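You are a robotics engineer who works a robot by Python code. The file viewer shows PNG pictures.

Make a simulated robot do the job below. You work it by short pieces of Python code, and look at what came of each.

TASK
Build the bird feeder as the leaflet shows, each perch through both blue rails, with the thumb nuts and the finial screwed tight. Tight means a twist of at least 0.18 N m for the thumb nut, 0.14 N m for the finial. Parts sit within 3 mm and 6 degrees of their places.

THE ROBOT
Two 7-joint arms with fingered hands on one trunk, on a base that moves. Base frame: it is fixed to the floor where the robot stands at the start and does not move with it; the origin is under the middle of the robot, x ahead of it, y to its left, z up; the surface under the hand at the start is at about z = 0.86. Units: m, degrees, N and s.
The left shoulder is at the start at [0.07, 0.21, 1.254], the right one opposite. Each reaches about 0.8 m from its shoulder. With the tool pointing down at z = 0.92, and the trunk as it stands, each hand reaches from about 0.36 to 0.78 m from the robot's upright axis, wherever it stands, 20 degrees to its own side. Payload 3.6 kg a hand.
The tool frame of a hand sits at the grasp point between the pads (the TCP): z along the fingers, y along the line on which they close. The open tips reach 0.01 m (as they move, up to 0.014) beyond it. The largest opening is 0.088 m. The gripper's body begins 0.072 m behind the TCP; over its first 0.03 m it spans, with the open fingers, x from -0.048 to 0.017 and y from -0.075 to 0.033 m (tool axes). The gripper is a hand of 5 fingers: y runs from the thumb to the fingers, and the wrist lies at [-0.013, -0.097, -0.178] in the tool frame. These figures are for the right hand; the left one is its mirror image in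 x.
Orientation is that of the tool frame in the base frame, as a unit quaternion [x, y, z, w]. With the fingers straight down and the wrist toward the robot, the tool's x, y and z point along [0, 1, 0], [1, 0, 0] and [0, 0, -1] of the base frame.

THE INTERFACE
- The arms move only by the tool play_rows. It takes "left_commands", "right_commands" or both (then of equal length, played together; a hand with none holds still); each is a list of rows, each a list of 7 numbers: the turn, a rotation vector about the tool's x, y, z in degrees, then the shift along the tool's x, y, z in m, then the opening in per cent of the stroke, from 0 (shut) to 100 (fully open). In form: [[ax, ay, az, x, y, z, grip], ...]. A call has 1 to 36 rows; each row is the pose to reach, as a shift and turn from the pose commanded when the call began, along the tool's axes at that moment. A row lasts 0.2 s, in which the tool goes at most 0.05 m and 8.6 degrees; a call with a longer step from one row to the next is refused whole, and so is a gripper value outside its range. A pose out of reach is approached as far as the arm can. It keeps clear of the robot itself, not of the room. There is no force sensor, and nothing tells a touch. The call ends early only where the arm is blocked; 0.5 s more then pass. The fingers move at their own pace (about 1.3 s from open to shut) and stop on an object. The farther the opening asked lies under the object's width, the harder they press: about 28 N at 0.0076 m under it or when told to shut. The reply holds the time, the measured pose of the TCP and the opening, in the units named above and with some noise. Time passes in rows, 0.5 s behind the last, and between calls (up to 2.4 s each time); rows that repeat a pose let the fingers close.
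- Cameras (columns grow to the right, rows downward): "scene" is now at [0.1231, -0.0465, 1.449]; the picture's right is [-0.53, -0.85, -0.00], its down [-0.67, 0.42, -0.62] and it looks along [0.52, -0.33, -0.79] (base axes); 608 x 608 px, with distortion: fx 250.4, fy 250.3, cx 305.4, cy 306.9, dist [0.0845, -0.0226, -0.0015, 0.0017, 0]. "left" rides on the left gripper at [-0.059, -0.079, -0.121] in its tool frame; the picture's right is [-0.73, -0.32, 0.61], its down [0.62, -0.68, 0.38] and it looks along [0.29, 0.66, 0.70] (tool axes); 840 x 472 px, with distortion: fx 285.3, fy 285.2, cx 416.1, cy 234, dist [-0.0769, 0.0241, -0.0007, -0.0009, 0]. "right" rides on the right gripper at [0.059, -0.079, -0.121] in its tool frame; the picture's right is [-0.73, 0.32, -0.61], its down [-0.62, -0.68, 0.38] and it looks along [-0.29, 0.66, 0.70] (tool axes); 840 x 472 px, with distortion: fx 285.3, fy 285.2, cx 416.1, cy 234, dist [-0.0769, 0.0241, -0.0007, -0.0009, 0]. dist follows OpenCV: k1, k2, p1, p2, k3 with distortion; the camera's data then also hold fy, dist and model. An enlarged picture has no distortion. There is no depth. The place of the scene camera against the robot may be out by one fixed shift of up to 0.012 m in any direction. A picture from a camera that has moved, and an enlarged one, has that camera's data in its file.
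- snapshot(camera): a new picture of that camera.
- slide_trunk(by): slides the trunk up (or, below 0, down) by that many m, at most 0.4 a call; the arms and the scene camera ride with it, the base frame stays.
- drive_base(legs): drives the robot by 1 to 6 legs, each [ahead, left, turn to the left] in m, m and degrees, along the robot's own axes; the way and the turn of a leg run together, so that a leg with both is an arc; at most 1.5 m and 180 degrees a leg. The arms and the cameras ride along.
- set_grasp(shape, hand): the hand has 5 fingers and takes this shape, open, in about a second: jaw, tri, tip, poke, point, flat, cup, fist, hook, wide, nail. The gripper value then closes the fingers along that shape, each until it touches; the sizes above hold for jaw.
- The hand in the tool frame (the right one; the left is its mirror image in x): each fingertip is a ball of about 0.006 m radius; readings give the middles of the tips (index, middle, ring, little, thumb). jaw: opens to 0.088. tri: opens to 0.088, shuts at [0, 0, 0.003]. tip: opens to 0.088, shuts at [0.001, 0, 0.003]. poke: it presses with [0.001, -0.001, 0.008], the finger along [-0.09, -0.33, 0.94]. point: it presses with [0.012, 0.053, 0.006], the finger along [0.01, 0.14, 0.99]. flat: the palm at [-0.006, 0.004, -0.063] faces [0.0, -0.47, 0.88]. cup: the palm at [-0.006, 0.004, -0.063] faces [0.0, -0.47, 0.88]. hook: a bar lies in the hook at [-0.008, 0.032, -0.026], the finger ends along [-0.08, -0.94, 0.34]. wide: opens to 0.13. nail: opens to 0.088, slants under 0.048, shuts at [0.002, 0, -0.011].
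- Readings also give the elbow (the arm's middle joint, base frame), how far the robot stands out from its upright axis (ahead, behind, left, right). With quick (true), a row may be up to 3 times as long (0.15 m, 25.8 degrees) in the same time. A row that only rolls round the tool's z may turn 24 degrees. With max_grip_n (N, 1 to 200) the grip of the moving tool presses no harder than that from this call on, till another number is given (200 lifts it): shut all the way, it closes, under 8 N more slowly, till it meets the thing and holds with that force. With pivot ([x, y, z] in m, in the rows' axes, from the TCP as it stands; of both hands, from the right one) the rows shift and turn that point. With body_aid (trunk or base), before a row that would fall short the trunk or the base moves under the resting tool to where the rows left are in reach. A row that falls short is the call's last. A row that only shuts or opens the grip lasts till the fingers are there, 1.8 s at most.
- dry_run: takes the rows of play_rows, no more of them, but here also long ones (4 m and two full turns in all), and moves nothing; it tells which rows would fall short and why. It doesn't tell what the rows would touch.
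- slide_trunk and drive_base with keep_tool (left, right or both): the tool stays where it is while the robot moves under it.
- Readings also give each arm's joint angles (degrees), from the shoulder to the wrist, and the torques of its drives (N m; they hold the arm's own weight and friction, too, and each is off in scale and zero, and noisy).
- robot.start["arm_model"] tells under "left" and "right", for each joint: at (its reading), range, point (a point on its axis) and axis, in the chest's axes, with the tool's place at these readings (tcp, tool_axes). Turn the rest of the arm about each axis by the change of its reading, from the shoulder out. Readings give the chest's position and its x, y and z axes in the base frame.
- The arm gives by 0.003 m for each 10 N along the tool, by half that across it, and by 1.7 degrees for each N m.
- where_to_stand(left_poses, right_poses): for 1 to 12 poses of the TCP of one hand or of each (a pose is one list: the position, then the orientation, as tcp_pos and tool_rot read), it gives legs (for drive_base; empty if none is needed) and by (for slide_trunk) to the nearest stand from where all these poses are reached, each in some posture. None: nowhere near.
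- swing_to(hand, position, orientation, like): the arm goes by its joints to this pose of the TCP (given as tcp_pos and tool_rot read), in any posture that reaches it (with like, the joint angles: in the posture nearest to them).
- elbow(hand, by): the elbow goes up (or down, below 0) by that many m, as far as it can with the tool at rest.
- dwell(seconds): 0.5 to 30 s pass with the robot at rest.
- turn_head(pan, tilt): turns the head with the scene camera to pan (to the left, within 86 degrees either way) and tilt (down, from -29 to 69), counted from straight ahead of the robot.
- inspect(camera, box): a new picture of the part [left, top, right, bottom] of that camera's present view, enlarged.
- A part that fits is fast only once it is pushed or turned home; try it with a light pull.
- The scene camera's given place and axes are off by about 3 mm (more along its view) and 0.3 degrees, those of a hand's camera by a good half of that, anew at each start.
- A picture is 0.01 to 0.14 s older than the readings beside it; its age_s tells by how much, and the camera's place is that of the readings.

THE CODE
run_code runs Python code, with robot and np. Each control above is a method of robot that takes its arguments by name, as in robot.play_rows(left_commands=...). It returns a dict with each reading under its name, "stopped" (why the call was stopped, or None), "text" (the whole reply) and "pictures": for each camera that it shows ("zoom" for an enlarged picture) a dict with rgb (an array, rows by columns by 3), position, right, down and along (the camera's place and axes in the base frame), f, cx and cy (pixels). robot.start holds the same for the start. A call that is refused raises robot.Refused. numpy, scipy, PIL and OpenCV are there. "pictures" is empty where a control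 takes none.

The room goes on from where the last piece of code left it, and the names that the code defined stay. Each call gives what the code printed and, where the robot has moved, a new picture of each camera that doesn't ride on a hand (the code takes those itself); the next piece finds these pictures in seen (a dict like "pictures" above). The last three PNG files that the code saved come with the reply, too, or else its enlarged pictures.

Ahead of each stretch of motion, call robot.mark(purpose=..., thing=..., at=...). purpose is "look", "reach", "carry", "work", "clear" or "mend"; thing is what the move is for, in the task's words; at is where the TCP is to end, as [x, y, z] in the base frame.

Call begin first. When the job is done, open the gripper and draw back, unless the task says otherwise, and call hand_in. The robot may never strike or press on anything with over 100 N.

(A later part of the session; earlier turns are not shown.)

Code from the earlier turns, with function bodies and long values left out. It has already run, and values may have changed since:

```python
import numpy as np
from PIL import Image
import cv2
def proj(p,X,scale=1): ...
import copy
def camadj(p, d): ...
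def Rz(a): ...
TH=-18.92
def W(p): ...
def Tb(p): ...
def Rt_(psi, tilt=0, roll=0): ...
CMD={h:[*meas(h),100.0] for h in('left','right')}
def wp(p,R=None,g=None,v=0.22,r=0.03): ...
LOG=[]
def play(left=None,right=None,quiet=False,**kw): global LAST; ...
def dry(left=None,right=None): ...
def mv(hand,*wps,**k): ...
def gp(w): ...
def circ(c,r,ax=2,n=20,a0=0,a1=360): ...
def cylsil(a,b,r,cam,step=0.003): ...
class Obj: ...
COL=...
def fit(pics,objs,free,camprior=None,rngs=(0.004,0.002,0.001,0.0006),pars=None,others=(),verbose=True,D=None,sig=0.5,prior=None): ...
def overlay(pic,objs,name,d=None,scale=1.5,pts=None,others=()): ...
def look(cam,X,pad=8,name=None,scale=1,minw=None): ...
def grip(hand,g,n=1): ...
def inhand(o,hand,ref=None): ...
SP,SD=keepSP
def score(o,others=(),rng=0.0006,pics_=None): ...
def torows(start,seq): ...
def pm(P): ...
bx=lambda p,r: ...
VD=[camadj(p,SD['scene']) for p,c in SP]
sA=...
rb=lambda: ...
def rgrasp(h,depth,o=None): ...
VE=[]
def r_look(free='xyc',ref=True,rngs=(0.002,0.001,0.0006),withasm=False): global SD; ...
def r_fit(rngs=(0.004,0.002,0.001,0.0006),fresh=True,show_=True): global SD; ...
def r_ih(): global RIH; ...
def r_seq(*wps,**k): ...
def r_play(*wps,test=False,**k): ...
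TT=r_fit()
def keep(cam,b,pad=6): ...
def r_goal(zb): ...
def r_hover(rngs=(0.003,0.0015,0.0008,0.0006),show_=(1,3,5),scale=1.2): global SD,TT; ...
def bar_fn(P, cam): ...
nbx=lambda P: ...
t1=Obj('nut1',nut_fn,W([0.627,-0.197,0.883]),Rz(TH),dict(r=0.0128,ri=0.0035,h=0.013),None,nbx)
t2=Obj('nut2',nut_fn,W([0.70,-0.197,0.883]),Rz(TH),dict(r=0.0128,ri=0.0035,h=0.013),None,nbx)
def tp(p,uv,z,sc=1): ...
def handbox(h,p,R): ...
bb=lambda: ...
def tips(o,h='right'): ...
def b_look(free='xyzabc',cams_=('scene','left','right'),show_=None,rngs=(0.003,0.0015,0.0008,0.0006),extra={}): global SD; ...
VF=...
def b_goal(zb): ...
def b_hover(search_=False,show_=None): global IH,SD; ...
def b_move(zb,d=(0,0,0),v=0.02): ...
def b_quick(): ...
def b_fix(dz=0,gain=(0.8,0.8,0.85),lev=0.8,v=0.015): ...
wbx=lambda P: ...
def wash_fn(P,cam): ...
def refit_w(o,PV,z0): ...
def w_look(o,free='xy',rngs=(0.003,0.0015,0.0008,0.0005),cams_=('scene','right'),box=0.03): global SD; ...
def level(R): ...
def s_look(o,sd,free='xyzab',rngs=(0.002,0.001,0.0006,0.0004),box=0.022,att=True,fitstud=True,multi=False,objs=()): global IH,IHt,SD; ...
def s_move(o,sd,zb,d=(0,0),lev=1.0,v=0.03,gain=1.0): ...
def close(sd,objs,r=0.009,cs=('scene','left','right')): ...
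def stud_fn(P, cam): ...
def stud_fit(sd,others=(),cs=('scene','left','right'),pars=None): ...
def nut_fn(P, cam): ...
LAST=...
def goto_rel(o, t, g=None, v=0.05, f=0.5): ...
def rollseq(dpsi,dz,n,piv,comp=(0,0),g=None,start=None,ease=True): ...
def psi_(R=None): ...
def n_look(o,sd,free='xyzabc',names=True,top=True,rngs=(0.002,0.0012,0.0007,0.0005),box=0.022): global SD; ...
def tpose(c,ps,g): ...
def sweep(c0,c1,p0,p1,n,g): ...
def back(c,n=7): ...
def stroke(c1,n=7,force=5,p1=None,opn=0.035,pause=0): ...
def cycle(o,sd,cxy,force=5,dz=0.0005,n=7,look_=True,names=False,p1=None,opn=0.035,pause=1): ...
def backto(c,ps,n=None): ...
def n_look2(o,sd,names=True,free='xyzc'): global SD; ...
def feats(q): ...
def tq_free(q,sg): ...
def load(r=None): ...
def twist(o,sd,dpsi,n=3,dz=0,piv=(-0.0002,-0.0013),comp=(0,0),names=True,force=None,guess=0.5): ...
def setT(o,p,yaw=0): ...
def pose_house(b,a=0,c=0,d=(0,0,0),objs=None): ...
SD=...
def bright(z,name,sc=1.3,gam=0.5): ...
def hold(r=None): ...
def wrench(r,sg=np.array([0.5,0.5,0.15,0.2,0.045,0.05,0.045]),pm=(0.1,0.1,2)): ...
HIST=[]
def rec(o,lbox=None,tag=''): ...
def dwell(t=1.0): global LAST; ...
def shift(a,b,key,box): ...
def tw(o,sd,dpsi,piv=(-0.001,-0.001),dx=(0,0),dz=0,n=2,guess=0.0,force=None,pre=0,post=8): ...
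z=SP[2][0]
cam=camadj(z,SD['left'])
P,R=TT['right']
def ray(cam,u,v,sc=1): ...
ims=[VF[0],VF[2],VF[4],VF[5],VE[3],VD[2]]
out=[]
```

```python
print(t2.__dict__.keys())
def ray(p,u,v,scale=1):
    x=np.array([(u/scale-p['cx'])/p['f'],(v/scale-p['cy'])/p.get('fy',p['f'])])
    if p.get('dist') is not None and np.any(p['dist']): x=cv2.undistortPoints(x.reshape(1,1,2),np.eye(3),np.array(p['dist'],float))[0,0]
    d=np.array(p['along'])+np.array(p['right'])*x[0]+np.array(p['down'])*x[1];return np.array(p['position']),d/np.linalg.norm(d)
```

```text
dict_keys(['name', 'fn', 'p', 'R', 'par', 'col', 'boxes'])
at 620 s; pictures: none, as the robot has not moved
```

```python
def ray(p,u,v,scale=1):
    u=(u+0.5)/scale-0.5;v=(v+0.5)/scale-0.5
    x=np.array([(u-p['cx'])/p['f'],(v-p['cy'])/p.get('fy',p['f'])])
    if p.get('dist') is not None and np.any(p['dist']): x=cv2.undistortPoints(x.reshape(1,1,2),np.eye(3),np.array(p['dist'],float))[0,0]
    d=np.array(p['along'])+np.array(p['right'])*x[0]+np.array(p['down'])*x[1];return np.array(p['position']),d/np.linalg.norm(d)
VP=[p[0] if isinstance(p,tuple) else p for p in ims];print([type(p) for p in ims],t2.col,COL.keys())
def crop(p,c,r=0.035):
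    uv=proj(p,c[None])[0];h=r*p['f']/np.linalg.norm(c-p['position']);k=250/h;M=np.array([[k,0,250-uv[0]*k],[0,k,250-uv[1]*k]])
    q={k_:p[k_] for k_ in('position','right','down','along')};q.update(rgb=cv2.warpAffine(p['rgb'].astype(np.uint8),M,(500,500),flags=cv2.INTER_CUBIC),f=p['f']*k,cx=p['cx']*k+M[0,2],cy=p['cy']*k+M[1,2]);return q
CR=[crop(p,W([0.7232,-0.2397,0.89])) for p in VP]
def tri_(obs):
    A=0;b=0
    for p,(u,v) in obs:
        o_,d=ray(p,u,v);M=np.eye(3)-np.outer(d,d);A=A+M;b=b+M@o_
    return np.linalg.solve(A,b)
top=tri_([(CR[0],(339,159)),(CR[1],(351,147)),(CR[2],(292,119)),(CR[5],(279,129))]);print(Tb(top),[proj(p,top).round() for p in CR])
def fin_fn(P,cam): # origin: middle of the band's top; z up
    a=np.radians(15+30*np.arange(13));V=np.stack([np.cos(a),np.sin(a),0*a],1);R_=P['r'];o=[];h=P['h'];H=P['H']
    vis=[(np.array([np.cos(b),np.sin(b),0])@(cam-R_*np.array([np.cos(b),np.sin(b),0])))/np.linalg.norm(cam) for b in np.radians(30+30*np.arange(12))]
    def add(A,B,n):
        s=np.linspace(0.15,0.85,n)[:,None];o.append((A+s*(B-A),np.tile((B-A)/np.linalg.norm(B-A),(n,1))))
    for i in range(12):
        if vis[i]>0.1: add(V[i]*R_+[0,0,-h],V[i+1]*R_+[0,0,-h],4)
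        if vis[i]*vis[i-1]<0: add(V[i]*R_,V[i]*R_+[0,0,-h],5)
    az=np.degrees(np.arctan2(cam[1],cam[0]));D_=np.hypot(cam[0],cam[1]);el=(cam[2])/D_
    # dome silhouette
    prof=[(P['r1'],0),(P['r2'],P['z2']),(P['r3'],P['z3'])]
    for (ra,za),(rb,zb) in zip(prof,prof[1:]):
        m=(ra-rb)/(zb-za);c=(ra-m*(cam[2]-za))/D_
        if abs(c)<0.98:
            for s_ in(1,-1):
                t=np.radians(az)+s_*np.arccos(c);e=np.array([np.cos(t),np.sin(t),0]);add(e*ra+[0,0,za],e*rb+[0,0,zb],5)
    o.append(circ([0,0,P['z2']],P['r2'],n=12,a0=az-70,a1=az+70))
    if el>0.3: o.append(circ([0,0,P['z3']],P['r3'],n=8))
    hid=max(0,el*np.sqrt(max(R_**2-P['rs']**2,0)))
    zt=-h-hid-0.0005
    if zt>-H+0.002: o+=cylsil([0,0,-H],[0,0,zt],P['rs'],cam,0.0015)
    if el*(R_-P['rs'])<H-h-0.001: o.append(circ([0,0,-H],P['rs'],n=14,a0=az-75,a1=az+85))
    return o
fin=Obj('finial',fin_fn,top-[0,0,0.016],Rz(TH),dict(r=0.0155,h=0.009,H=top[2]-0.016-0.8697,rs=0.008,r1=0.015,r2=0.0105,z2=0.011,r3=0.002,z3=0.016),col=None)
def sheet(pics_,objs,name='z1.png'):
    out=[overlay(p,objs,None,scale=1) for p in pics_]
    while len(out)%3: out.append(np.zeros_like(out[0]))
    Image.fromarray(np.vstack([np.hstack(out[i:i+3]) for i in range(0,len(out),3)])).save(name)
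sheet(CR,[fin]);print(fin,fin.par)
```

```text
[<class 'dict'>, <class 'dict'>, <class 'dict'>, <class 'dict'>, <class 'dict'>, <class 'dict'>] None dict_keys(['wood', 'yellow', 'blue', 'red', 'green'])
[ 0.7259 -0.2395  0.9111] [array([[340., 161.]]), array([[353., 148.]]), array([[290., 118.]]), array([[433., 363.]]), array([[ 76., 336.]]), array([[277., 130.]])]
finial T[ 0.7259 -0.2395  0.8951] yaw 0.00 ry 0.00 rx 0.00 {'r': 0.0155, 'h': 0.009, 'H': np.float64(0.02537133828157656), 'rs': 0.008, 'r1': 0.015, 'r2': 0.0105, 'z2': 0.011, 'r3': 0.002, 'z3': 0.016}
at 620 s; pictures: z1.png
```

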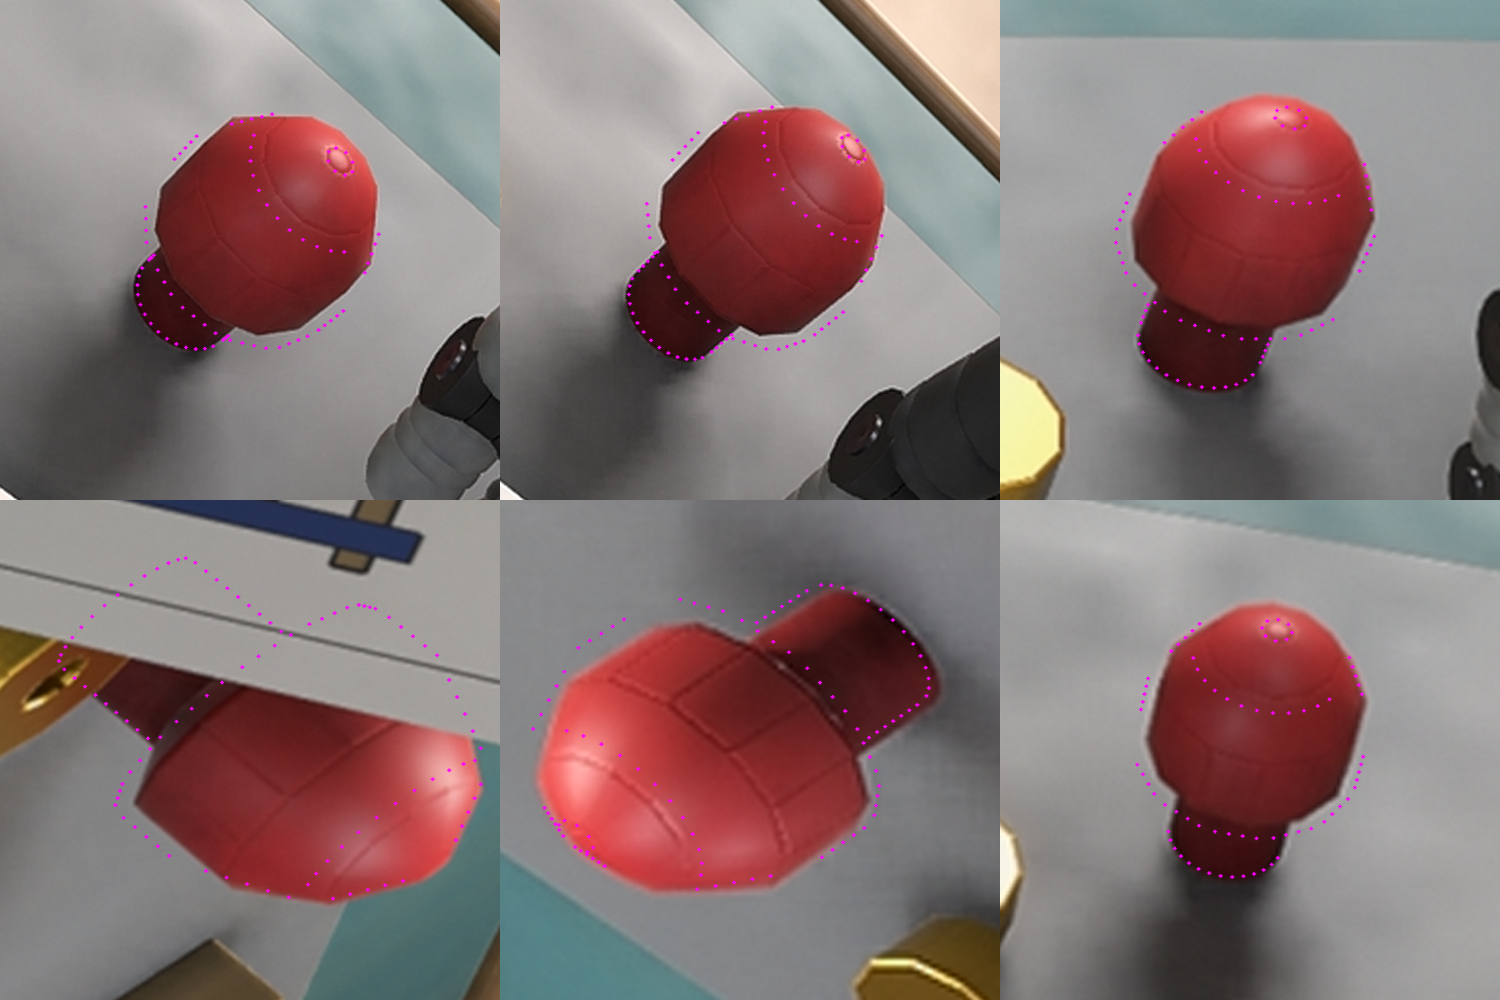

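```python
fin.par.update(r=0.0143,h=0.0095,r1=0.0138,r2=0.009,z2=0.0118,r3=0.0015,z3=0.0155);fin.p[2]=0.8957;fin.par['H']=0.026
use=[(VP[i],f'g{i}') for i in(0,1,2,4,5)];best=[]
SD_keep=SD
for yaw in(0,6,12,18,24):
    q=copy.copy(fin);q.par=dict(fin.par);q.R=Rz(TH+yaw)
    D=fit(use,[q],{q:'xyc'},{g:(0.0015,0.001) for p,g in use[2:]},rngs=(0.0015,0.001),verbose=False)
    D=fit(use,[q],{q:'xyc'},{g:(0.0015,0.001) for p,g in use[2:]},D=D,rngs=(0.001,0.0006,0.0004),pars={q:['r','h','H','rs','r1','r2','z2','r3','z3']},verbose=False)
    SD=D;best.append((score(q,(),0.0003,use),q,D));print(round(best[-1][0]),q,{k:round(float(v),4) for k,v in q.par.items()})
SD=SD_keep
_,q,D=max(best,key=lambda t:t[0]);fin.p,fin.R,fin.par=q.p,q.R,q.par
CR=[]
for p,g in use:
    c=camadj(p,D[g]);c['rgb']=p['rgb'];CR.append(crop(c,fin.p-[0,0,0.005],0.028))
sheet(CR,[fin])
```

```text
85 finial T[ 0.7258 -0.2391  0.8957] yaw -5.74 ry 0.00 rx 0.00 {'r': 0.0112, 'h': 0.0111, 'H': 0.0302, 'rs': 0.0099, 'r1': 0.0166, 'r2': 0.0098, 'z2': 0.0138, 'r3': 0.0009, 'z3': 0.0174}
80 finial T[ 0.7255 -0.2392  0.8957] yaw -5.67 ry 0.00 rx 0.00 {'r': 0.0116, 'h': 0.0076, 'H': 0.0293, 'rs': 0.0094, 'r1': 0.0255, 'r2': 0.0069, 'z2': 0.0108, 'r3': -0.0003, 'z3': 0.019}
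116 finial T[ 0.726  -0.2396  0.8957] yaw 7.85 ry 0.00 rx 0.00 {'r': 0.0124, 'h': 0.0098, 'H': 0.0278, 'rs': 0.0092, 'r1': 0.0227, 'r2': 0.0074, 'z2': 0.0095, 'r3': 0.0007, 'z3': 0.0154}
73 finial T[ 0.7258 -0.2393  0.8957] yaw 24.06 ry 0.00 rx 0.00 {'r': 0.0102, 'h': 0.0158, 'H': 0.031, 'rs': 0.0091, 'r1': 0.028, 'r2': 0.0106, 'z2': 0.0095, 'r3': -0.0009, 'z3': 0.0154}
131 finial T[ 0.7266 -0.2394  0.8957] yaw 44.86 ry 0.00 rx 0.00 {'r': 0.0105, 'h': 0.0056, 'H': 0.0325, 'rs': 0.0079, 'r1': 0.0285, 'r2': 0.0084, 'z2': 0.0112, 'r3': -0.001, 'z3': 0.0165}
at 620 s; pictures: z1.png
```

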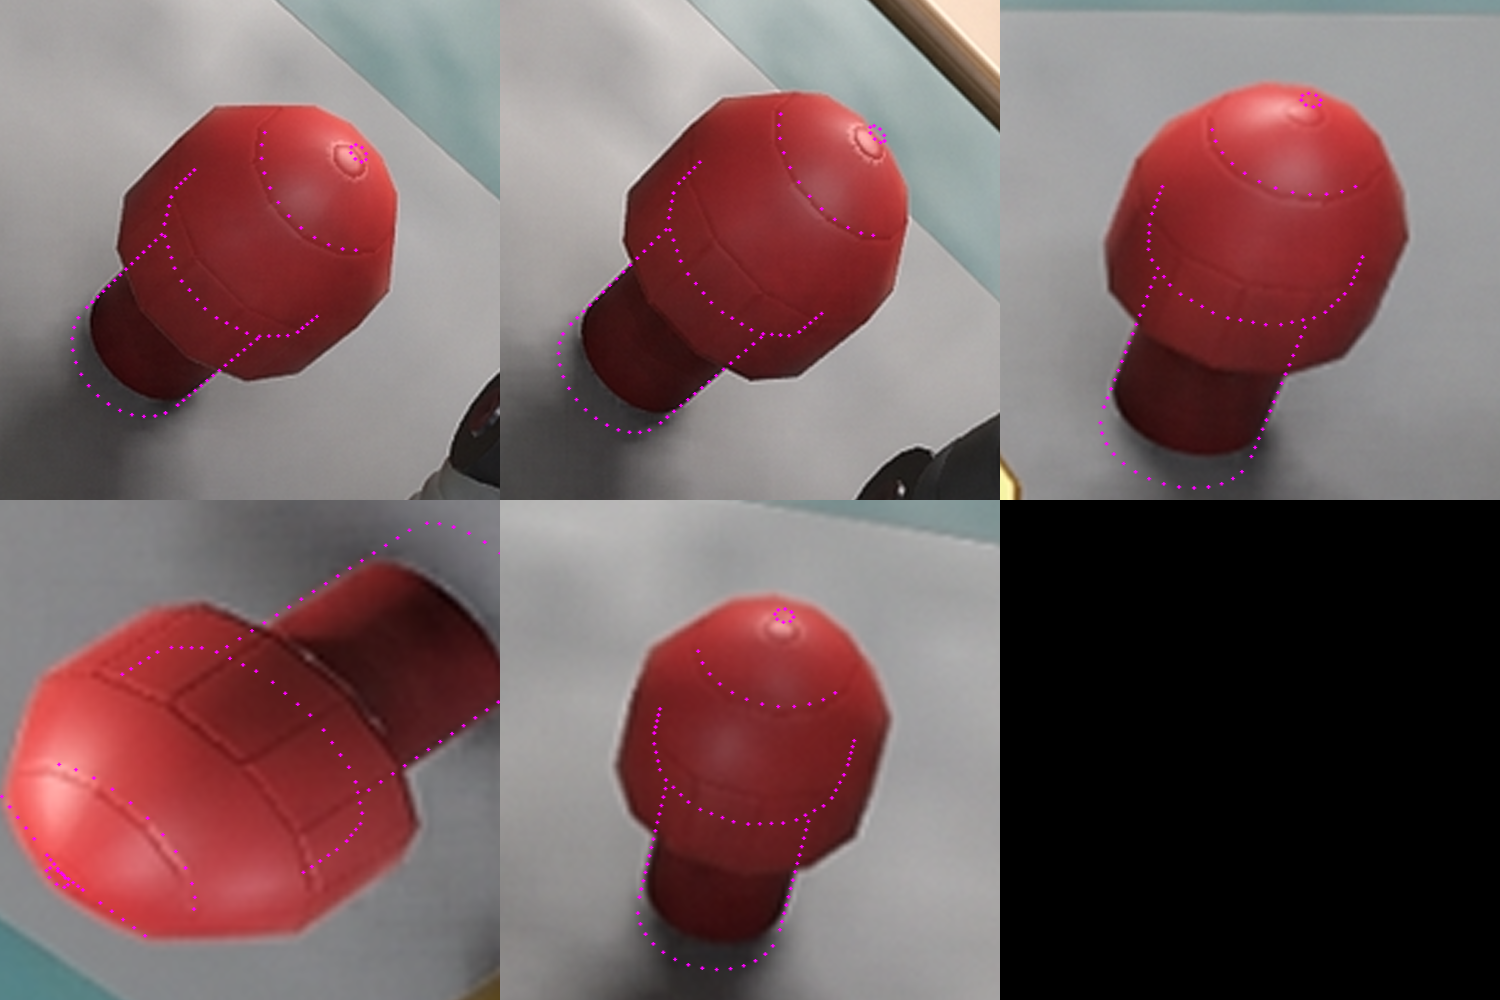

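```python
from scipy.optimize import least_squares
from scipy.spatial import ConvexHull
CR=[crop(VP[i],W([0.726,-0.2395,0.89]),0.03) for i in(0,1,2,4,5)]
def redc(p):
    im=p['rgb'].astype(float);m=((im[...,0]-1.6*im[...,1]>8)&(im[...,0]-1.5*im[...,2]>4)).astype(np.uint8);m=cv2.morphologyEx(m,cv2.MORPH_CLOSE,np.ones((7,7)))
    c=max(cv2.findContours(m,cv2.RETR_EXTERNAL,cv2.CHAIN_APPROX_NONE)[0],key=cv2.contourArea)[:,0].astype(float);return c[::5]
CT=[redc(p) for p in CR]
def ring(r,z,n,a0=0): a=np.radians(a0+360/n*np.arange(n));return np.stack([r*np.cos(a),r*np.sin(a),z+0*a],1)
def sdist(uv,pts): e=ConvexHull(uv).equations;return (pts@e[:,:2].T+e[:,2]).max(1)
def res_(x,n):
    u,v,yaw,r,z0,z1,r1,r2,z2,z3,rs=x[:11];c=W([u,v,0.8697]);out=[]
    head=np.vstack([ring(r,z0,n,yaw+TH+180/n),ring(r,z1,n,yaw+TH+180/n),ring(r1,z1+0.0002,32),ring(r2,z2,32),ring(0.0015,z3,12)])+c;stem=np.vstack([ring(rs,0,32),ring(rs,z0,32)])+c
    for k,(p,ct) in enumerate(zip(CR,CT)):
        d=x[11+2*k:13+2*k];out+=[np.minimum(sdist(proj(p,head)+d,ct),sdist(proj(p,stem)+d,ct)),d*(2 if k<2 else 0.3)]
    out.append([(z3-0.0414)*2e4,(r1-0.96*r)*2e3]);return np.concatenate(out)
sol=[]
for n in(8,10,12):
  for yaw in np.arange(0,360/n,360/n/3):
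    x0=np.r_[0.7259,-0.2395,yaw,0.0143,0.0165,0.026,0.0138,0.009,0.0375,0.0414,0.0078,np.zeros(10)]
    s_=least_squares(res_,x0,args=(n,),loss='soft_l1',x_scale=np.r_[[1e-3]*2,5,[1e-3]*8,np.ones(10)*5],max_nfev=30);sol.append((s_.cost,n,s_.x));print(n,round(s_.cost),s_.x[:11].round(4))
_,n,x=min(sol,key=lambda t:t[0]);print(x[11:].round(1))
```

```text
8 700 [ 0.725  -0.2391 -8.9849  0.0138  0.0178  0.0297  0.0135  0.009   0.0377  0.0422  0.0076]
8 898 [ 0.7254 -0.2391 17.8581  0.0138  0.0176  0.0292  0.0138  0.0089  0.0378  0.0411  0.0076]
8 700 [ 0.725  -0.2391 35.2451  0.0138  0.0178  0.0296  0.0135  0.009   0.0377  0.0422  0.0076]
10 664 [ 0.7251 -0.2392  1.8861  0.0137  0.0179  0.0295  0.0136  0.009   0.0377  0.0423  0.0076]
10 696 [ 0.7252 -0.2391  9.6948  0.0137  0.018   0.0296  0.0136  0.0089  0.0378  0.0414  0.0076]
10 671 [ 0.7251 -0.2391 23.2853  0.0137  0.0179  0.0295  0.0137  0.009   0.0377  0.0423  0.0076]
12 411 [ 0.7252 -0.2391 -9.0474  0.0137  0.0181  0.0302  0.0131  0.0089  0.0378  0.0423  0.0076]
12 501 [ 0.7252 -0.2392 20.731   0.0136  0.018   0.0296  0.0136  0.009   0.0377  0.0423  0.0076]
12 515 [ 0.7252 -0.2392 20.7344  0.0136  0.018   0.0296  0.0136  0.0089  0.0378  0.0414  0.0076]
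[-0.6 -0.4 -0.5  1.1  1.3  1.1  6.9 -2.8  4.3  1.1]
at 620 s; pictures: none, as the robot has not moved
```

```python
fin.p=W([0.7253,-0.2392,0.8997]);fin.R=Rz(TH-9.0);fin.par=dict(r=0.0137,h=0.012,H=0.030,rs=0.0076,r1=0.0131,r2=0.009,z2=0.0078,r3=0.0015,z3=0.012)
sheet(CR,[fin])
for r_,C in LOG:
    if 490<r_['time']<501: print(r_['time'],Tb(C['right'][0]).round(4),round(psi_(C['right'][1])),r_['right_joint angles'])
print(t2)
P,R,g=CMD['right'];R2=Rt_(76.7);Ph=t2.p-R2@np.array([-0.0003,-0.001,-0.0023])+[0,0,0.04]
s=mv('right',wp(P+[0,0,0.035],R,gp(0.038),v=0.12,r=0.015),wp(W([0.51,-0.09,1.08]),Rt_(45),gp(0.038),v=0.22,r=0.06),wp(W([0.68,-0.195,0.99]),Rt_(74),v=0.22,r=0.04),wp(Ph,R2,v=0.15))
for p,R_,g_ in s:
    hb=handbox('right',p,R_);print(Tb(p).round(3),round(psi_(R_)),'leaf clr',np.hypot(np.maximum(0.627-hb[:,0],0),np.maximum(-0.074-hb[:,1],0)).min().round(3))
_=dry(right=s)
```

```text
491.1 [ 0.6258 -0.1989  0.9185] 39 [78.2, 48.4, -101.5, 70.0, 107.7, -33.5, -28.8]
493.7 [ 0.625  -0.1962  0.8832] 39 [73.2, 45.7, -99.8, 65.9, 108.5, -31.0, -31.9]
494.3 [ 0.6248 -0.1978  0.8825] 39 [73.1, 45.8, -99.6, 65.7, 108.6, -31.2, -32.3]
495.8 [ 0.6248 -0.1978  0.8825] 39 [73.1, 45.8, -99.6, 65.7, 108.6, -31.2, -32.3]
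500.6 [0.4821 0.1857 1.0495] 126 [88.3, 4.4, -93.2, 66.9, 124.5, -71.1, -71.0]
nut2 T[ 0.6996 -0.1988  0.8836] yaw -13.32 ry 0.00 rx 0.00
[0.484 0.188 1.039] -2 leaf clr 0.098
[0.484 0.183 1.059] -2 leaf clr 0.097
[0.487 0.151 1.064] 4 leaf clr 0.092
[0.491 0.11  1.067] 11 leaf clr 0.082
[0.495 0.068 1.07 ] 18 leaf clr 0.074
[0.499 0.027 1.072] 25 leaf clr 0.067
[ 0.503 -0.015  1.075] 32 leaf clr 0.06
[ 0.509 -0.056  1.076] 39 leaf clr 0.053
[ 0.526 -0.091  1.07 ] 47 leaf clr 0.039
[ 0.555 -0.117  1.056] 53 leaf clr 0.038
[ 0.587 -0.138  1.039] 58 leaf clr 0.036
[ 0.619 -0.158  1.022] 64 leaf clr 0.035
[ 0.652 -0.178  1.005] 69 leaf clr 0.054
[ 0.676 -0.191  0.983] 74 leaf clr 0.069
[ 0.689 -0.196  0.958] 75 leaf clr 0.074
[ 0.697 -0.197  0.932] 76 leaf clr 0.075
[ 0.7   -0.198  0.921] 77 leaf clr 0.075
right hand would fall short: row 14, 15, 16, 17 (row 14: the arm is stretched; short by 0.01 m and 1.0 degrees; no clear posture reaches the last pose from here; it does with the base 0.1 m ahead and 0.0 to the left and the trunk moved by -0.15; with body_aid the robot looks for a place from which the rows are in reach)
right fingertips at the last pose, as now bent (base frame): [[0.606, -0.389, 0.918], [0.618, -0.396, 0.918], [0.614, -0.43, 0.968], [0.622, -0.436, 0.974], [0.585, -0.436, 0.918]]
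at 620 s; pictures: scene, z1.png
```

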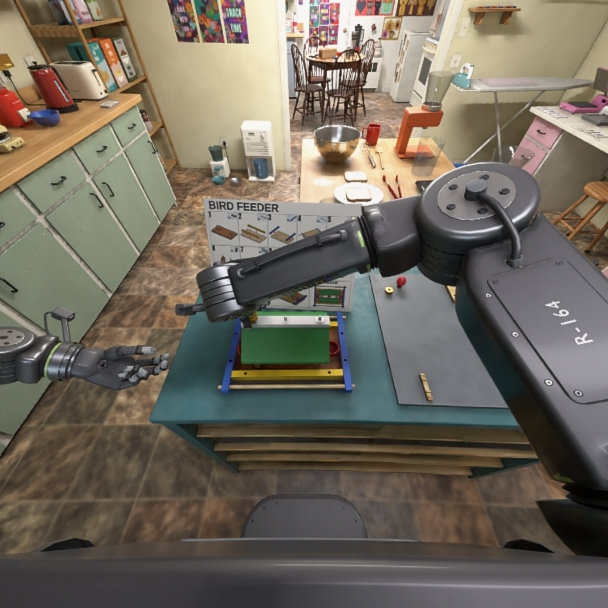

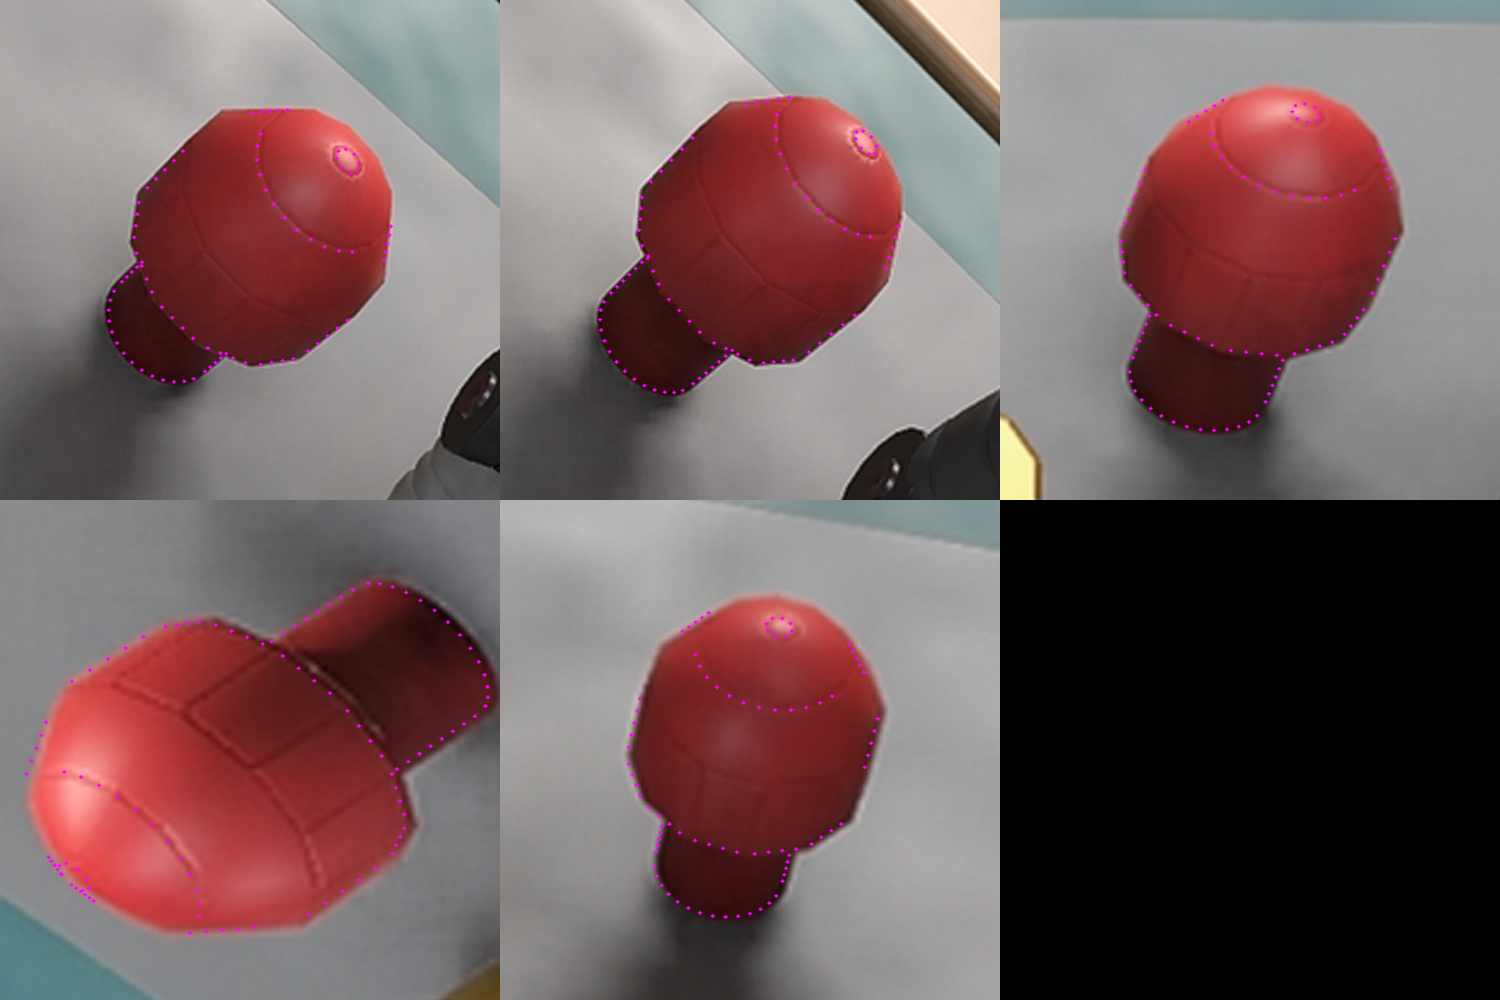

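```python
def testpose(p,R_,via=True):
    P,R,g=CMD['right'];seq=[(P+[0,0,0.04],R,g),(W([0.51,-0.1,1.08]),Rt_(20),g),(p+[0,0,0.08],R_,g),(p,R_,g)]
    r=robot.dry_run(right_commands=torows(CMD['right'],seq));return r['text'].split('\n')[0]
for ps in(46.7,31.7,16.7,-13.3):
    R2=Rt_(ps);print('t2',ps,testpose(t2.p-R2@np.array([-0.0003,-0.001,-0.0023]),R2))
for ps in(51,21,-9,-39):
    R2=Rt_(ps);print('fin',ps,testpose(fin.p-R2@np.array([-0.0003,-0.001,-0.0027]),R2))
```

```text
t2 46.7 right hand would fall short: row 4 (row 4: the arm is stretched; short by 0.047 m and 0.0 degrees; the last pose is in reach with the trunk moved by -0.05 m; with body_aid the robot looks for a place from which the rows are in reach)
t2 31.7 every row is in reach
t2 16.7 every row is in reach
t2 -13.3 every row is in reach
fin 51 right hand would fall short: row 3, 4 (row 3: the arm is stretched; short by 0.029 m and 3.0 degrees; no clear posture reaches the last pose from here; it does with the base 0.1 m ahead and 0.0 to the left and the trunk moved by -0.15; with body_aid the robot looks for a place from which the rows are in reach)
fin 21 right hand would fall short: row 4 (row 4: the arm is stretched; short by 0.029 m and 0.0 degrees; the last pose is in reach with the trunk moved by -0.05 m; with body_aid the robot looks for a place from which the rows are in reach)
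fin -9 every row is in reach
fin -39 every row is in reach
at 620 s; pictures: scene
```

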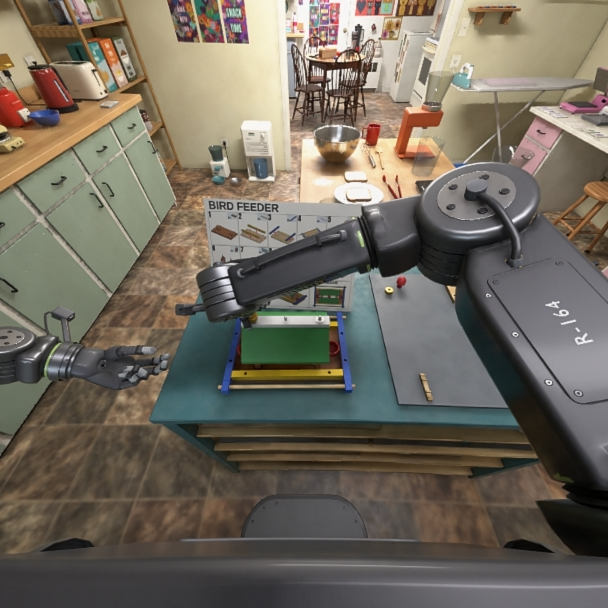

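```python
P,R,g=CMD['right'];R2=Rt_(28);Pg=t2.p-R2@np.array([-0.0003,-0.001,-0.0023]);Ph=Pg+[0,0,0.028]
s=mv('right',wp(P+[0,0,0.035],R,gp(0.038),v=0.12,r=0.015),wp(W([0.50,-0.13,1.07]),Rt_(22),gp(0.038),v=0.23,r=0.06),wp(W([0.685,-0.2,0.975]),Rt_(28),v=0.22,r=0.04),wp(Ph,R2,v=0.13))
for p,R_,g_ in s:
    hb=handbox('right',p,R_);print(Tb(p).round(3),round(psi_(R_)),'leaf clr',np.hypot(np.maximum(0.627-hb[:,0],0),np.maximum(-0.074-hb[:,1],0)).min().round(3))
r=dry(right=s+[(Pg,R2,g)])
if 'every row' in r['text']:
    robot.mark(purpose="reach",thing="second thumb nut",at=Pg.tolist())
    r=play(right=s,max_grip_n=5)
    x=w_look(t2,free='xyc',box=0.05)
    for j,c in enumerate(('scene','right')): overlay([p for p,g in SP if g==c][0],[t2,fin],f'z{j+1}.png',SD[c],scale=1.3)
```

```text
[0.484 0.188 1.04 ] -2 leaf clr 0.098
[0.484 0.181 1.061] -2 leaf clr 0.098
[0.486 0.143 1.063] 1 leaf clr 0.095
[0.488 0.098 1.064] 5 leaf clr 0.09
[0.49  0.054 1.065] 8 leaf clr 0.085
[0.493 0.009 1.066] 12 leaf clr 0.081
[ 0.495 -0.035  1.068] 15 leaf clr 0.076
[ 0.498 -0.08   1.069] 18 leaf clr 0.081
[ 0.513 -0.121  1.063] 22 leaf clr 0.081
[ 0.544 -0.146  1.047] 23 leaf clr 0.061
[ 0.581 -0.161  1.029] 25 leaf clr 0.051
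[ 0.618 -0.174  1.01 ] 26 leaf clr 0.063
[ 0.654 -0.188  0.991] 27 leaf clr 0.076
[ 0.68  -0.197  0.968] 28 leaf clr 0.084
[ 0.691 -0.199  0.946] 28 leaf clr 0.086
[ 0.698 -0.198  0.921] 28 leaf clr 0.086
[ 0.7   -0.198  0.909] 28 leaf clr 0.085
every row is in reach
right fingertips at the last pose, as now bent (base frame): [[0.623, -0.403, 0.878], [0.626, -0.417, 0.878], [0.597, -0.436, 0.928], [0.598, -0.446, 0.934], [0.574, -0.418, 0.878]]
t 624.2 stopped: None
  right T [ 0.7003 -0.197   0.9068] err mm [-0.   1.1 -2.5] deg [ 0.04  0.11 -0.16] open 0.038 q [75.9, 31.0, -100.6, 40.6, 115.2, -35.2, -31.1] tq [23.51, 2.48, 2.68, -0.53, 0.07, 0.34, 0.06]
nut2 T[ 0.6999 -0.1975  0.8836] yaw -13.55 ry 0.00 rx 0.00
true-cmd [ 0.53  1.56 -1.79] tips (T) from nut2 [[19.8, 19.1, 21.0], [26.4, 6.8, 21.2], [5.6, -19.9, 70.0], [9.6, -28.3, 75.6], [-22.7, -10.8, 21.1]]
at 624 s; pictures: scene, z1.png, z2.png
```

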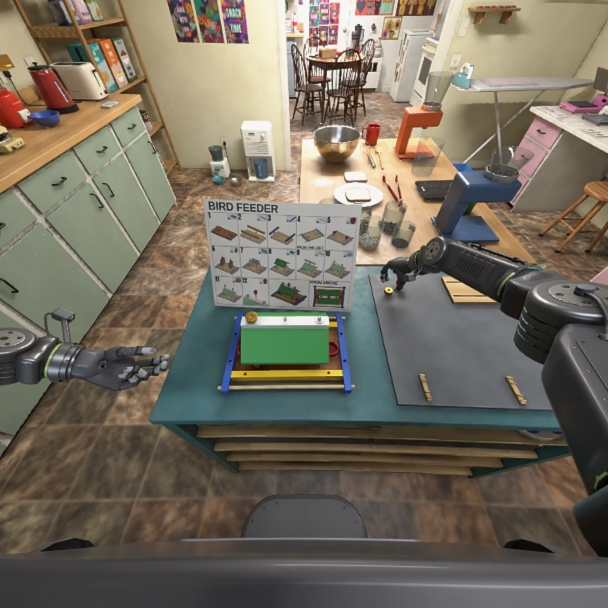

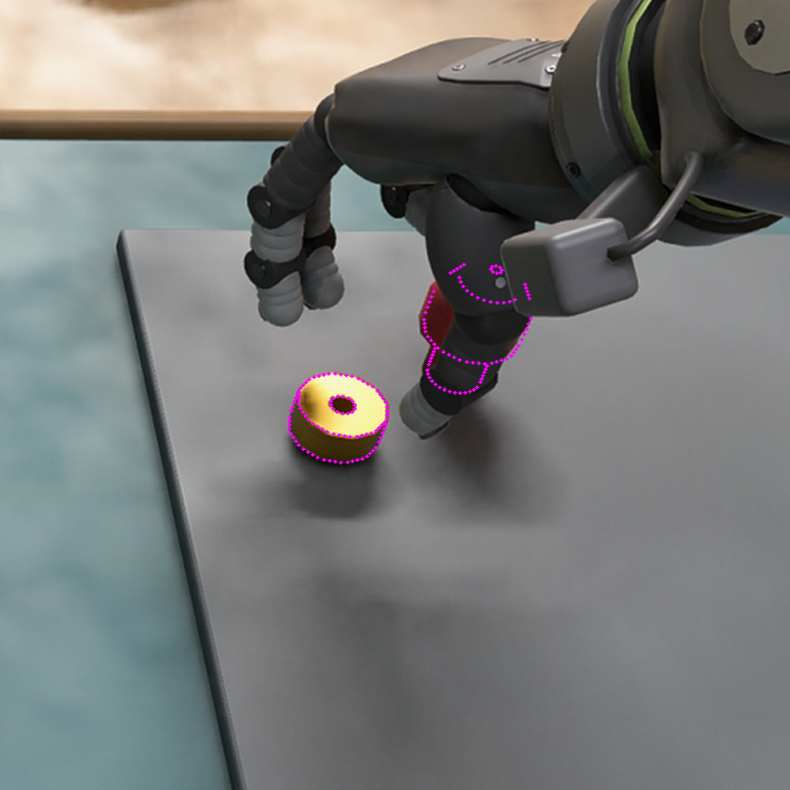

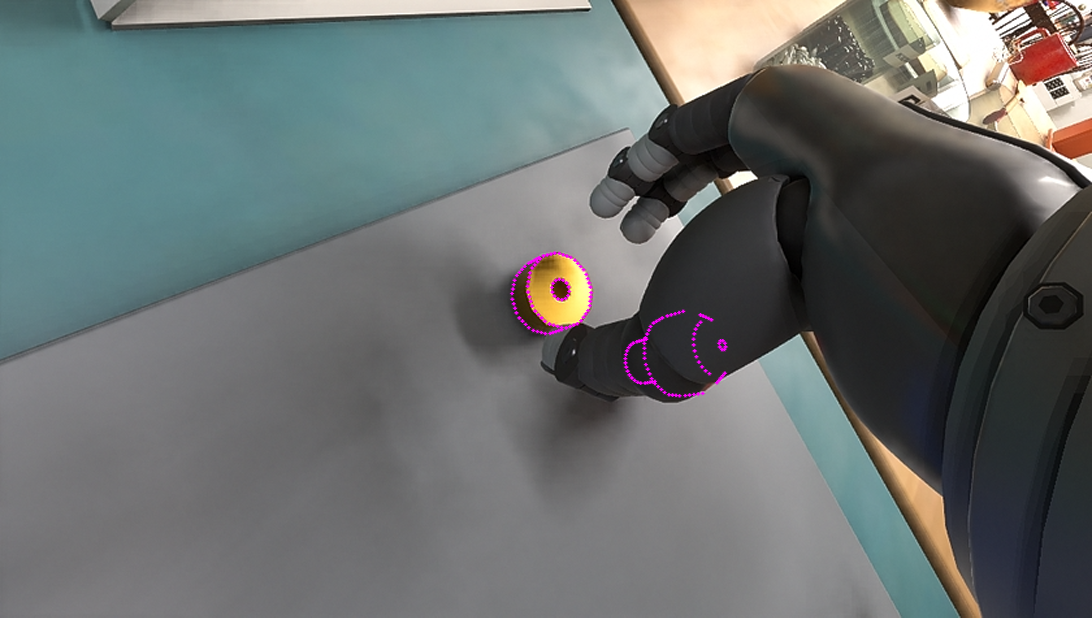

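```python
Pl,Rl,_=CMD['left'];z=look('scene',np.array([Pl+Rl@x for x in bx([0.01,0,-0.035],0.045)]),pad=2)
cam=camadj(z,SD['scene']);im=cv2.resize(np.clip((z['rgb']/255.)**0.7*270,0,255).astype(np.uint8),None,fx=1.5,fy=1.5,interpolation=cv2.INTER_CUBIC)
print(Rl.T@(cam['position']-Pl),LAST['left_fingertips'])
for t in LAST['left_fingertips']:
    u,v=proj(cam,Pl+Rl@np.array(t),1.5)[0];cv2.drawMarker(im,(int(u),int(v)),(0,255,0),cv2.MARKER_CROSS,14,1)
# the finial as it would stand, mirrored
loc=Rt_(28).T@(fin.p-(t2.p-Rt_(28)@np.array([-0.0003,-0.001,-0.0023])));print(loc);loc[0]*=-1
for r_,z_ in((0.0137,0),(0.009,-0.0078),(0.0015,-0.012)):
    for u,v in proj(cam,Pl+(ring(r_,z_,30)+loc)@Rl.T,1.5): cv2.circle(im,(int(u),int(v)),2,(255,0,255),-1)
Image.fromarray(im).save('z1.png')
```

```text
[ 0.2672 -0.3832  0.3288] [[-0.0082, 0.0189, 0.0021], [0.007, 0.0193, 0.0026], [0.0209, -0.0062, -0.0468], [0.0306, -0.0072, -0.0521], [-0.0003, -0.0197, 0.0019]]
[-0.049   0.0019 -0.0184]
at 624 s; pictures: z1.png
```

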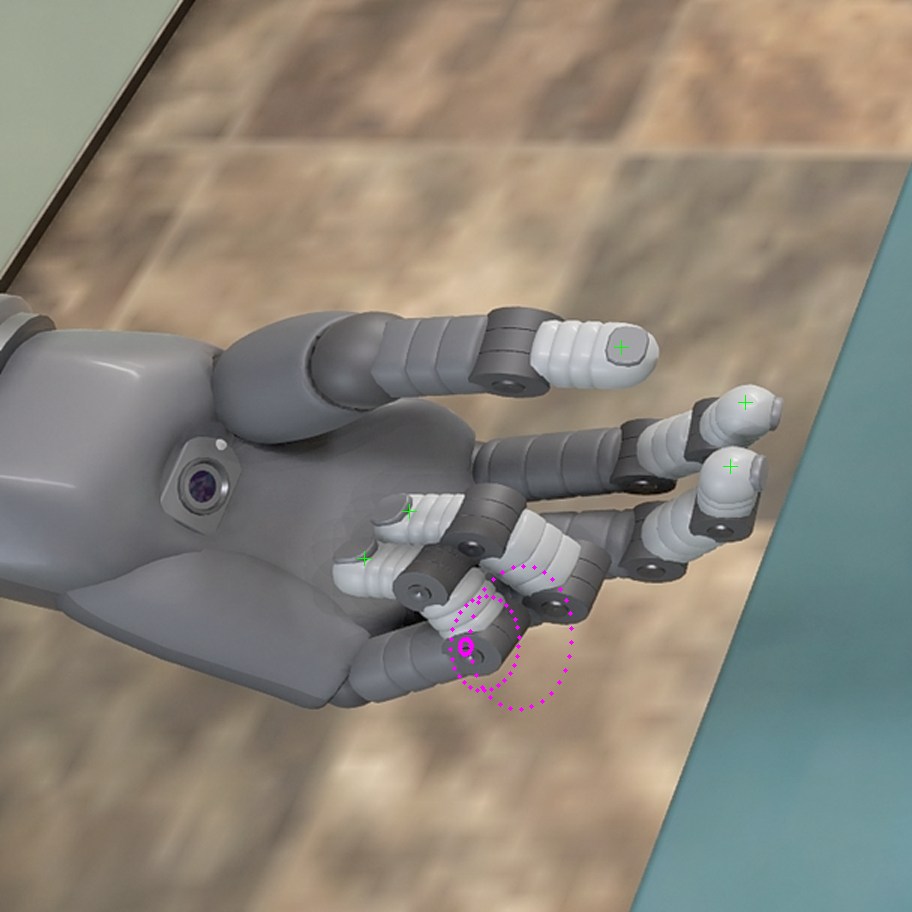

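```python
J_={}
for nm,(u,v),x in[('ring PIP',(554,606),0.030),('ring DIP',(474,545),0.029),('little PIP',(474,657),0.041),('little DIP',(420,591),0.039)]:
    o_,d=ray(cam,u,v,1.5);o_=Rl.T@(o_-Pl);d=Rl.T@d;p=o_+d*(x-o_[0])/d[0];J_[nm]=p;print(nm,(p*1000).round(1))
S=np.vstack([ring(r_,z_,36) for r_,z_ in((0.0137,0.005),(0.0137,0),(0.0114,-0.004),(0.009,-0.0078),(0.005,-0.0102),(0.0015,-0.012))])+loc
for nm,p in J_.items():
    d=S-p;rad=np.maximum(np.hypot(d[:,1],d[:,2])-0.0075,0);ax=np.maximum(d[:,0],0);print(nm,'gap mm',(np.hypot(rad,ax).min()*1000).round(1))
```

```text
ring PIP [ 30.   24.9 -34. ]
ring DIP [ 29.   -2.5 -32.5]
little PIP [ 41.   20.8 -45.3]
little DIP [ 39.   -5.2 -38.5]
ring PIP gap mm 15.8
ring DIP gap mm 9.3
little PIP gap mm 15.0
little DIP gap mm 5.5
at 624 s; pictures: none, as the robot has not moved
```

```python
r=goto_rel(t2,(-0.0005,-0.001,-0.0021),v=0.06)
x=w_look(t2,free='xyc',box=0.05);P,R=TT['right'];print('nut in true tool',(R.T@(t2.p-P)*1000).round(1),r['stopped'])
for j,c in enumerate(('scene','right')): overlay([p for p,g in SP if g==c][0],[t2,fin],f'z{j+1}.png',SD[c],scale=1.3)
```

```text
nut2 T[ 0.6998 -0.1975  0.8836] yaw -12.41 ry 0.00 rx 0.00
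true-cmd [ 0.57  2.63 -0.27] tips (T) from nut2 [[19.6, 20.0, -3.5], [26.2, 7.7, -3.3], [5.4, -19.1, 45.5], [9.4, -27.5, 51.1], [-23.0, -9.9, -3.4]]
nut in true tool [-1.4 -1.6 -0.6] None
at 625 s; pictures: scene, z1.png, z2.png
```

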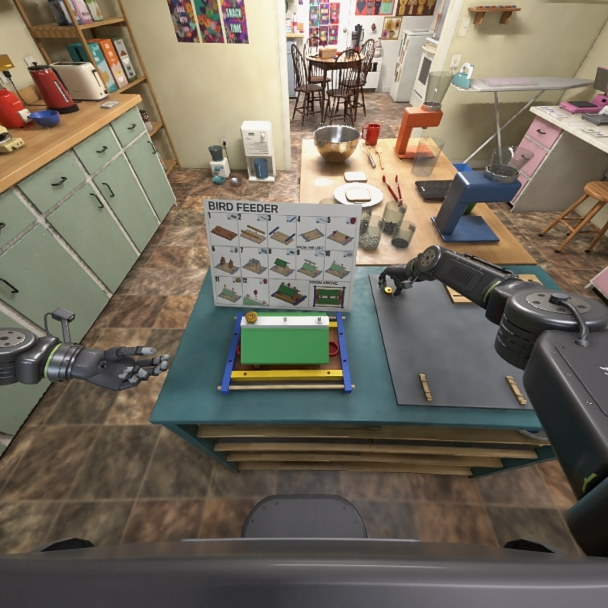

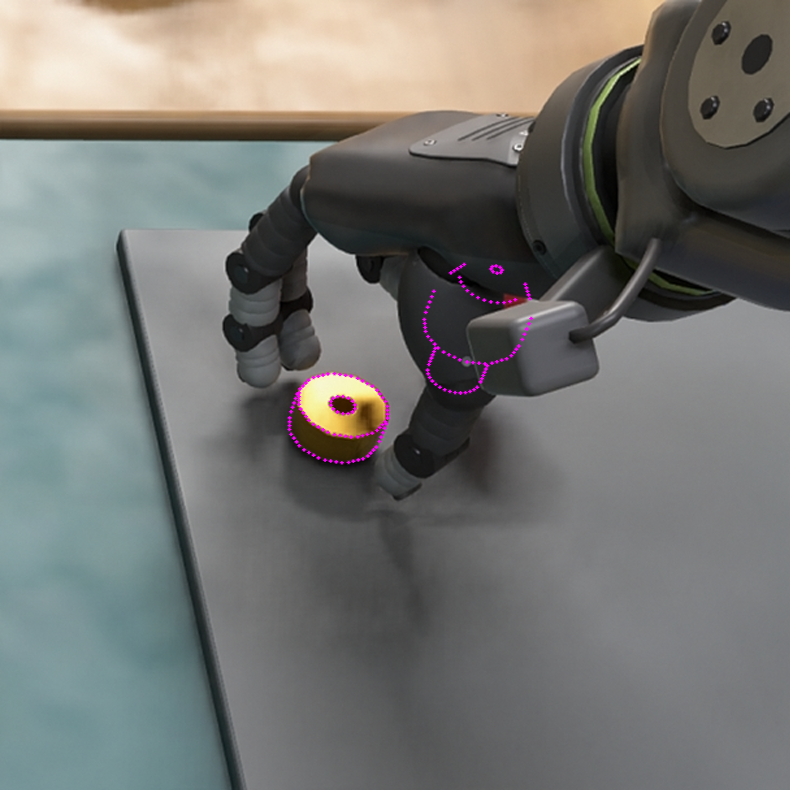

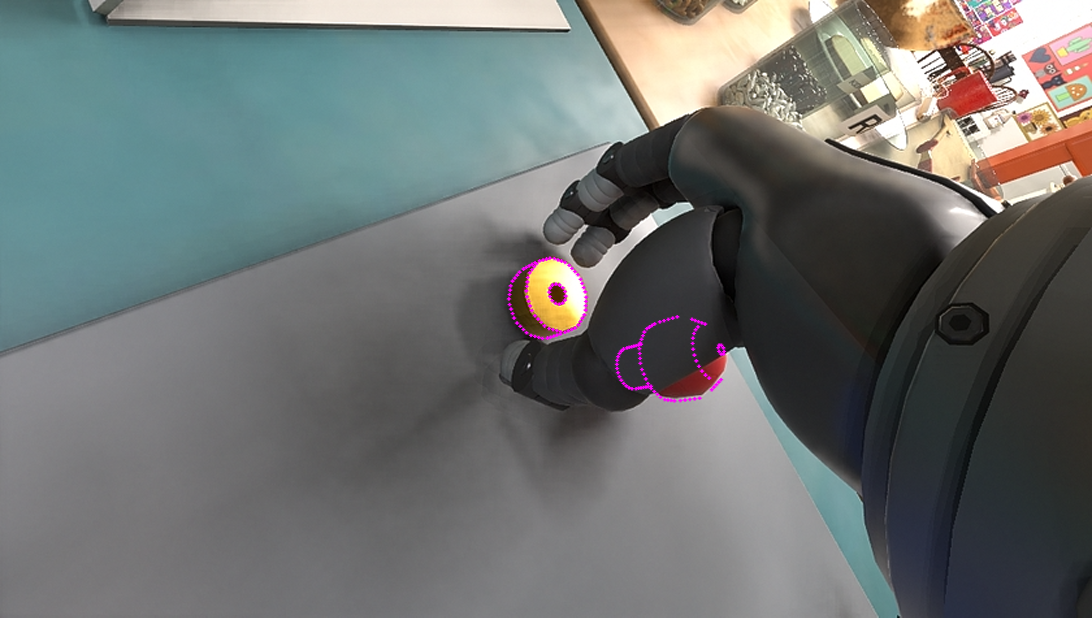

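```python
P,R,g=CMD['right'];P1=P+R@[-0.0006,-0.0004,0.0012]
r=play(right=[(P1,R,g),(P1,R,0)],max_grip_n=5)
x=w_look(t2,free='xyzabc',box=0.03);P,R=TT['right'];print('nut in true tool',(R.T@(t2.p-P)*1000).round(1));hold()
IH=inhand(t2,'right');IHt=inhand(t2,'right',ref=TT['right'])
```

```text
t 626.7 stopped: None
  right T [ 0.7006 -0.1984  0.8811] err mm [ 0.7  0.5 -1. ] deg [ 0.04  0.11 -0.16] open 0.0175 q [71.8, 27.8, -97.0, 33.8, 117.0, -35.3, -37.0] tq [23.06, 2.61, 2.21, -0.25, 0.09, 0.21, 0.05]
nut2 T[ 0.7003 -0.1987  0.8825] yaw -15.86 ry 1.22 rx 0.31
true-cmd [ 0.86  1.28 -0.86] tips (T) from nut2 [[10.1, 14.4, -5.6], [16.7, 2.1, -4.1], [4.5, -20.2, 47.4], [9.3, -28.4, 51.8], [-14.6, -7.1, -3.5]]
nut in true tool [-0.7 -0.9 -1.3]
tips [[7.2, 14.8], [-6.7, 14.9], [-0.2, -17.1]] centre [ 0.1 -0.4] R 16.7 open 0.0175
nut2 in hand [-0.   0.5 -0.4] [-43.86   1.22   0.31]
nut2 in hand [-0.7 -0.9 -1.3] [-43.76   1.02   0.29]
at 627 s; pictures: scene, z1.png, z2.png
```

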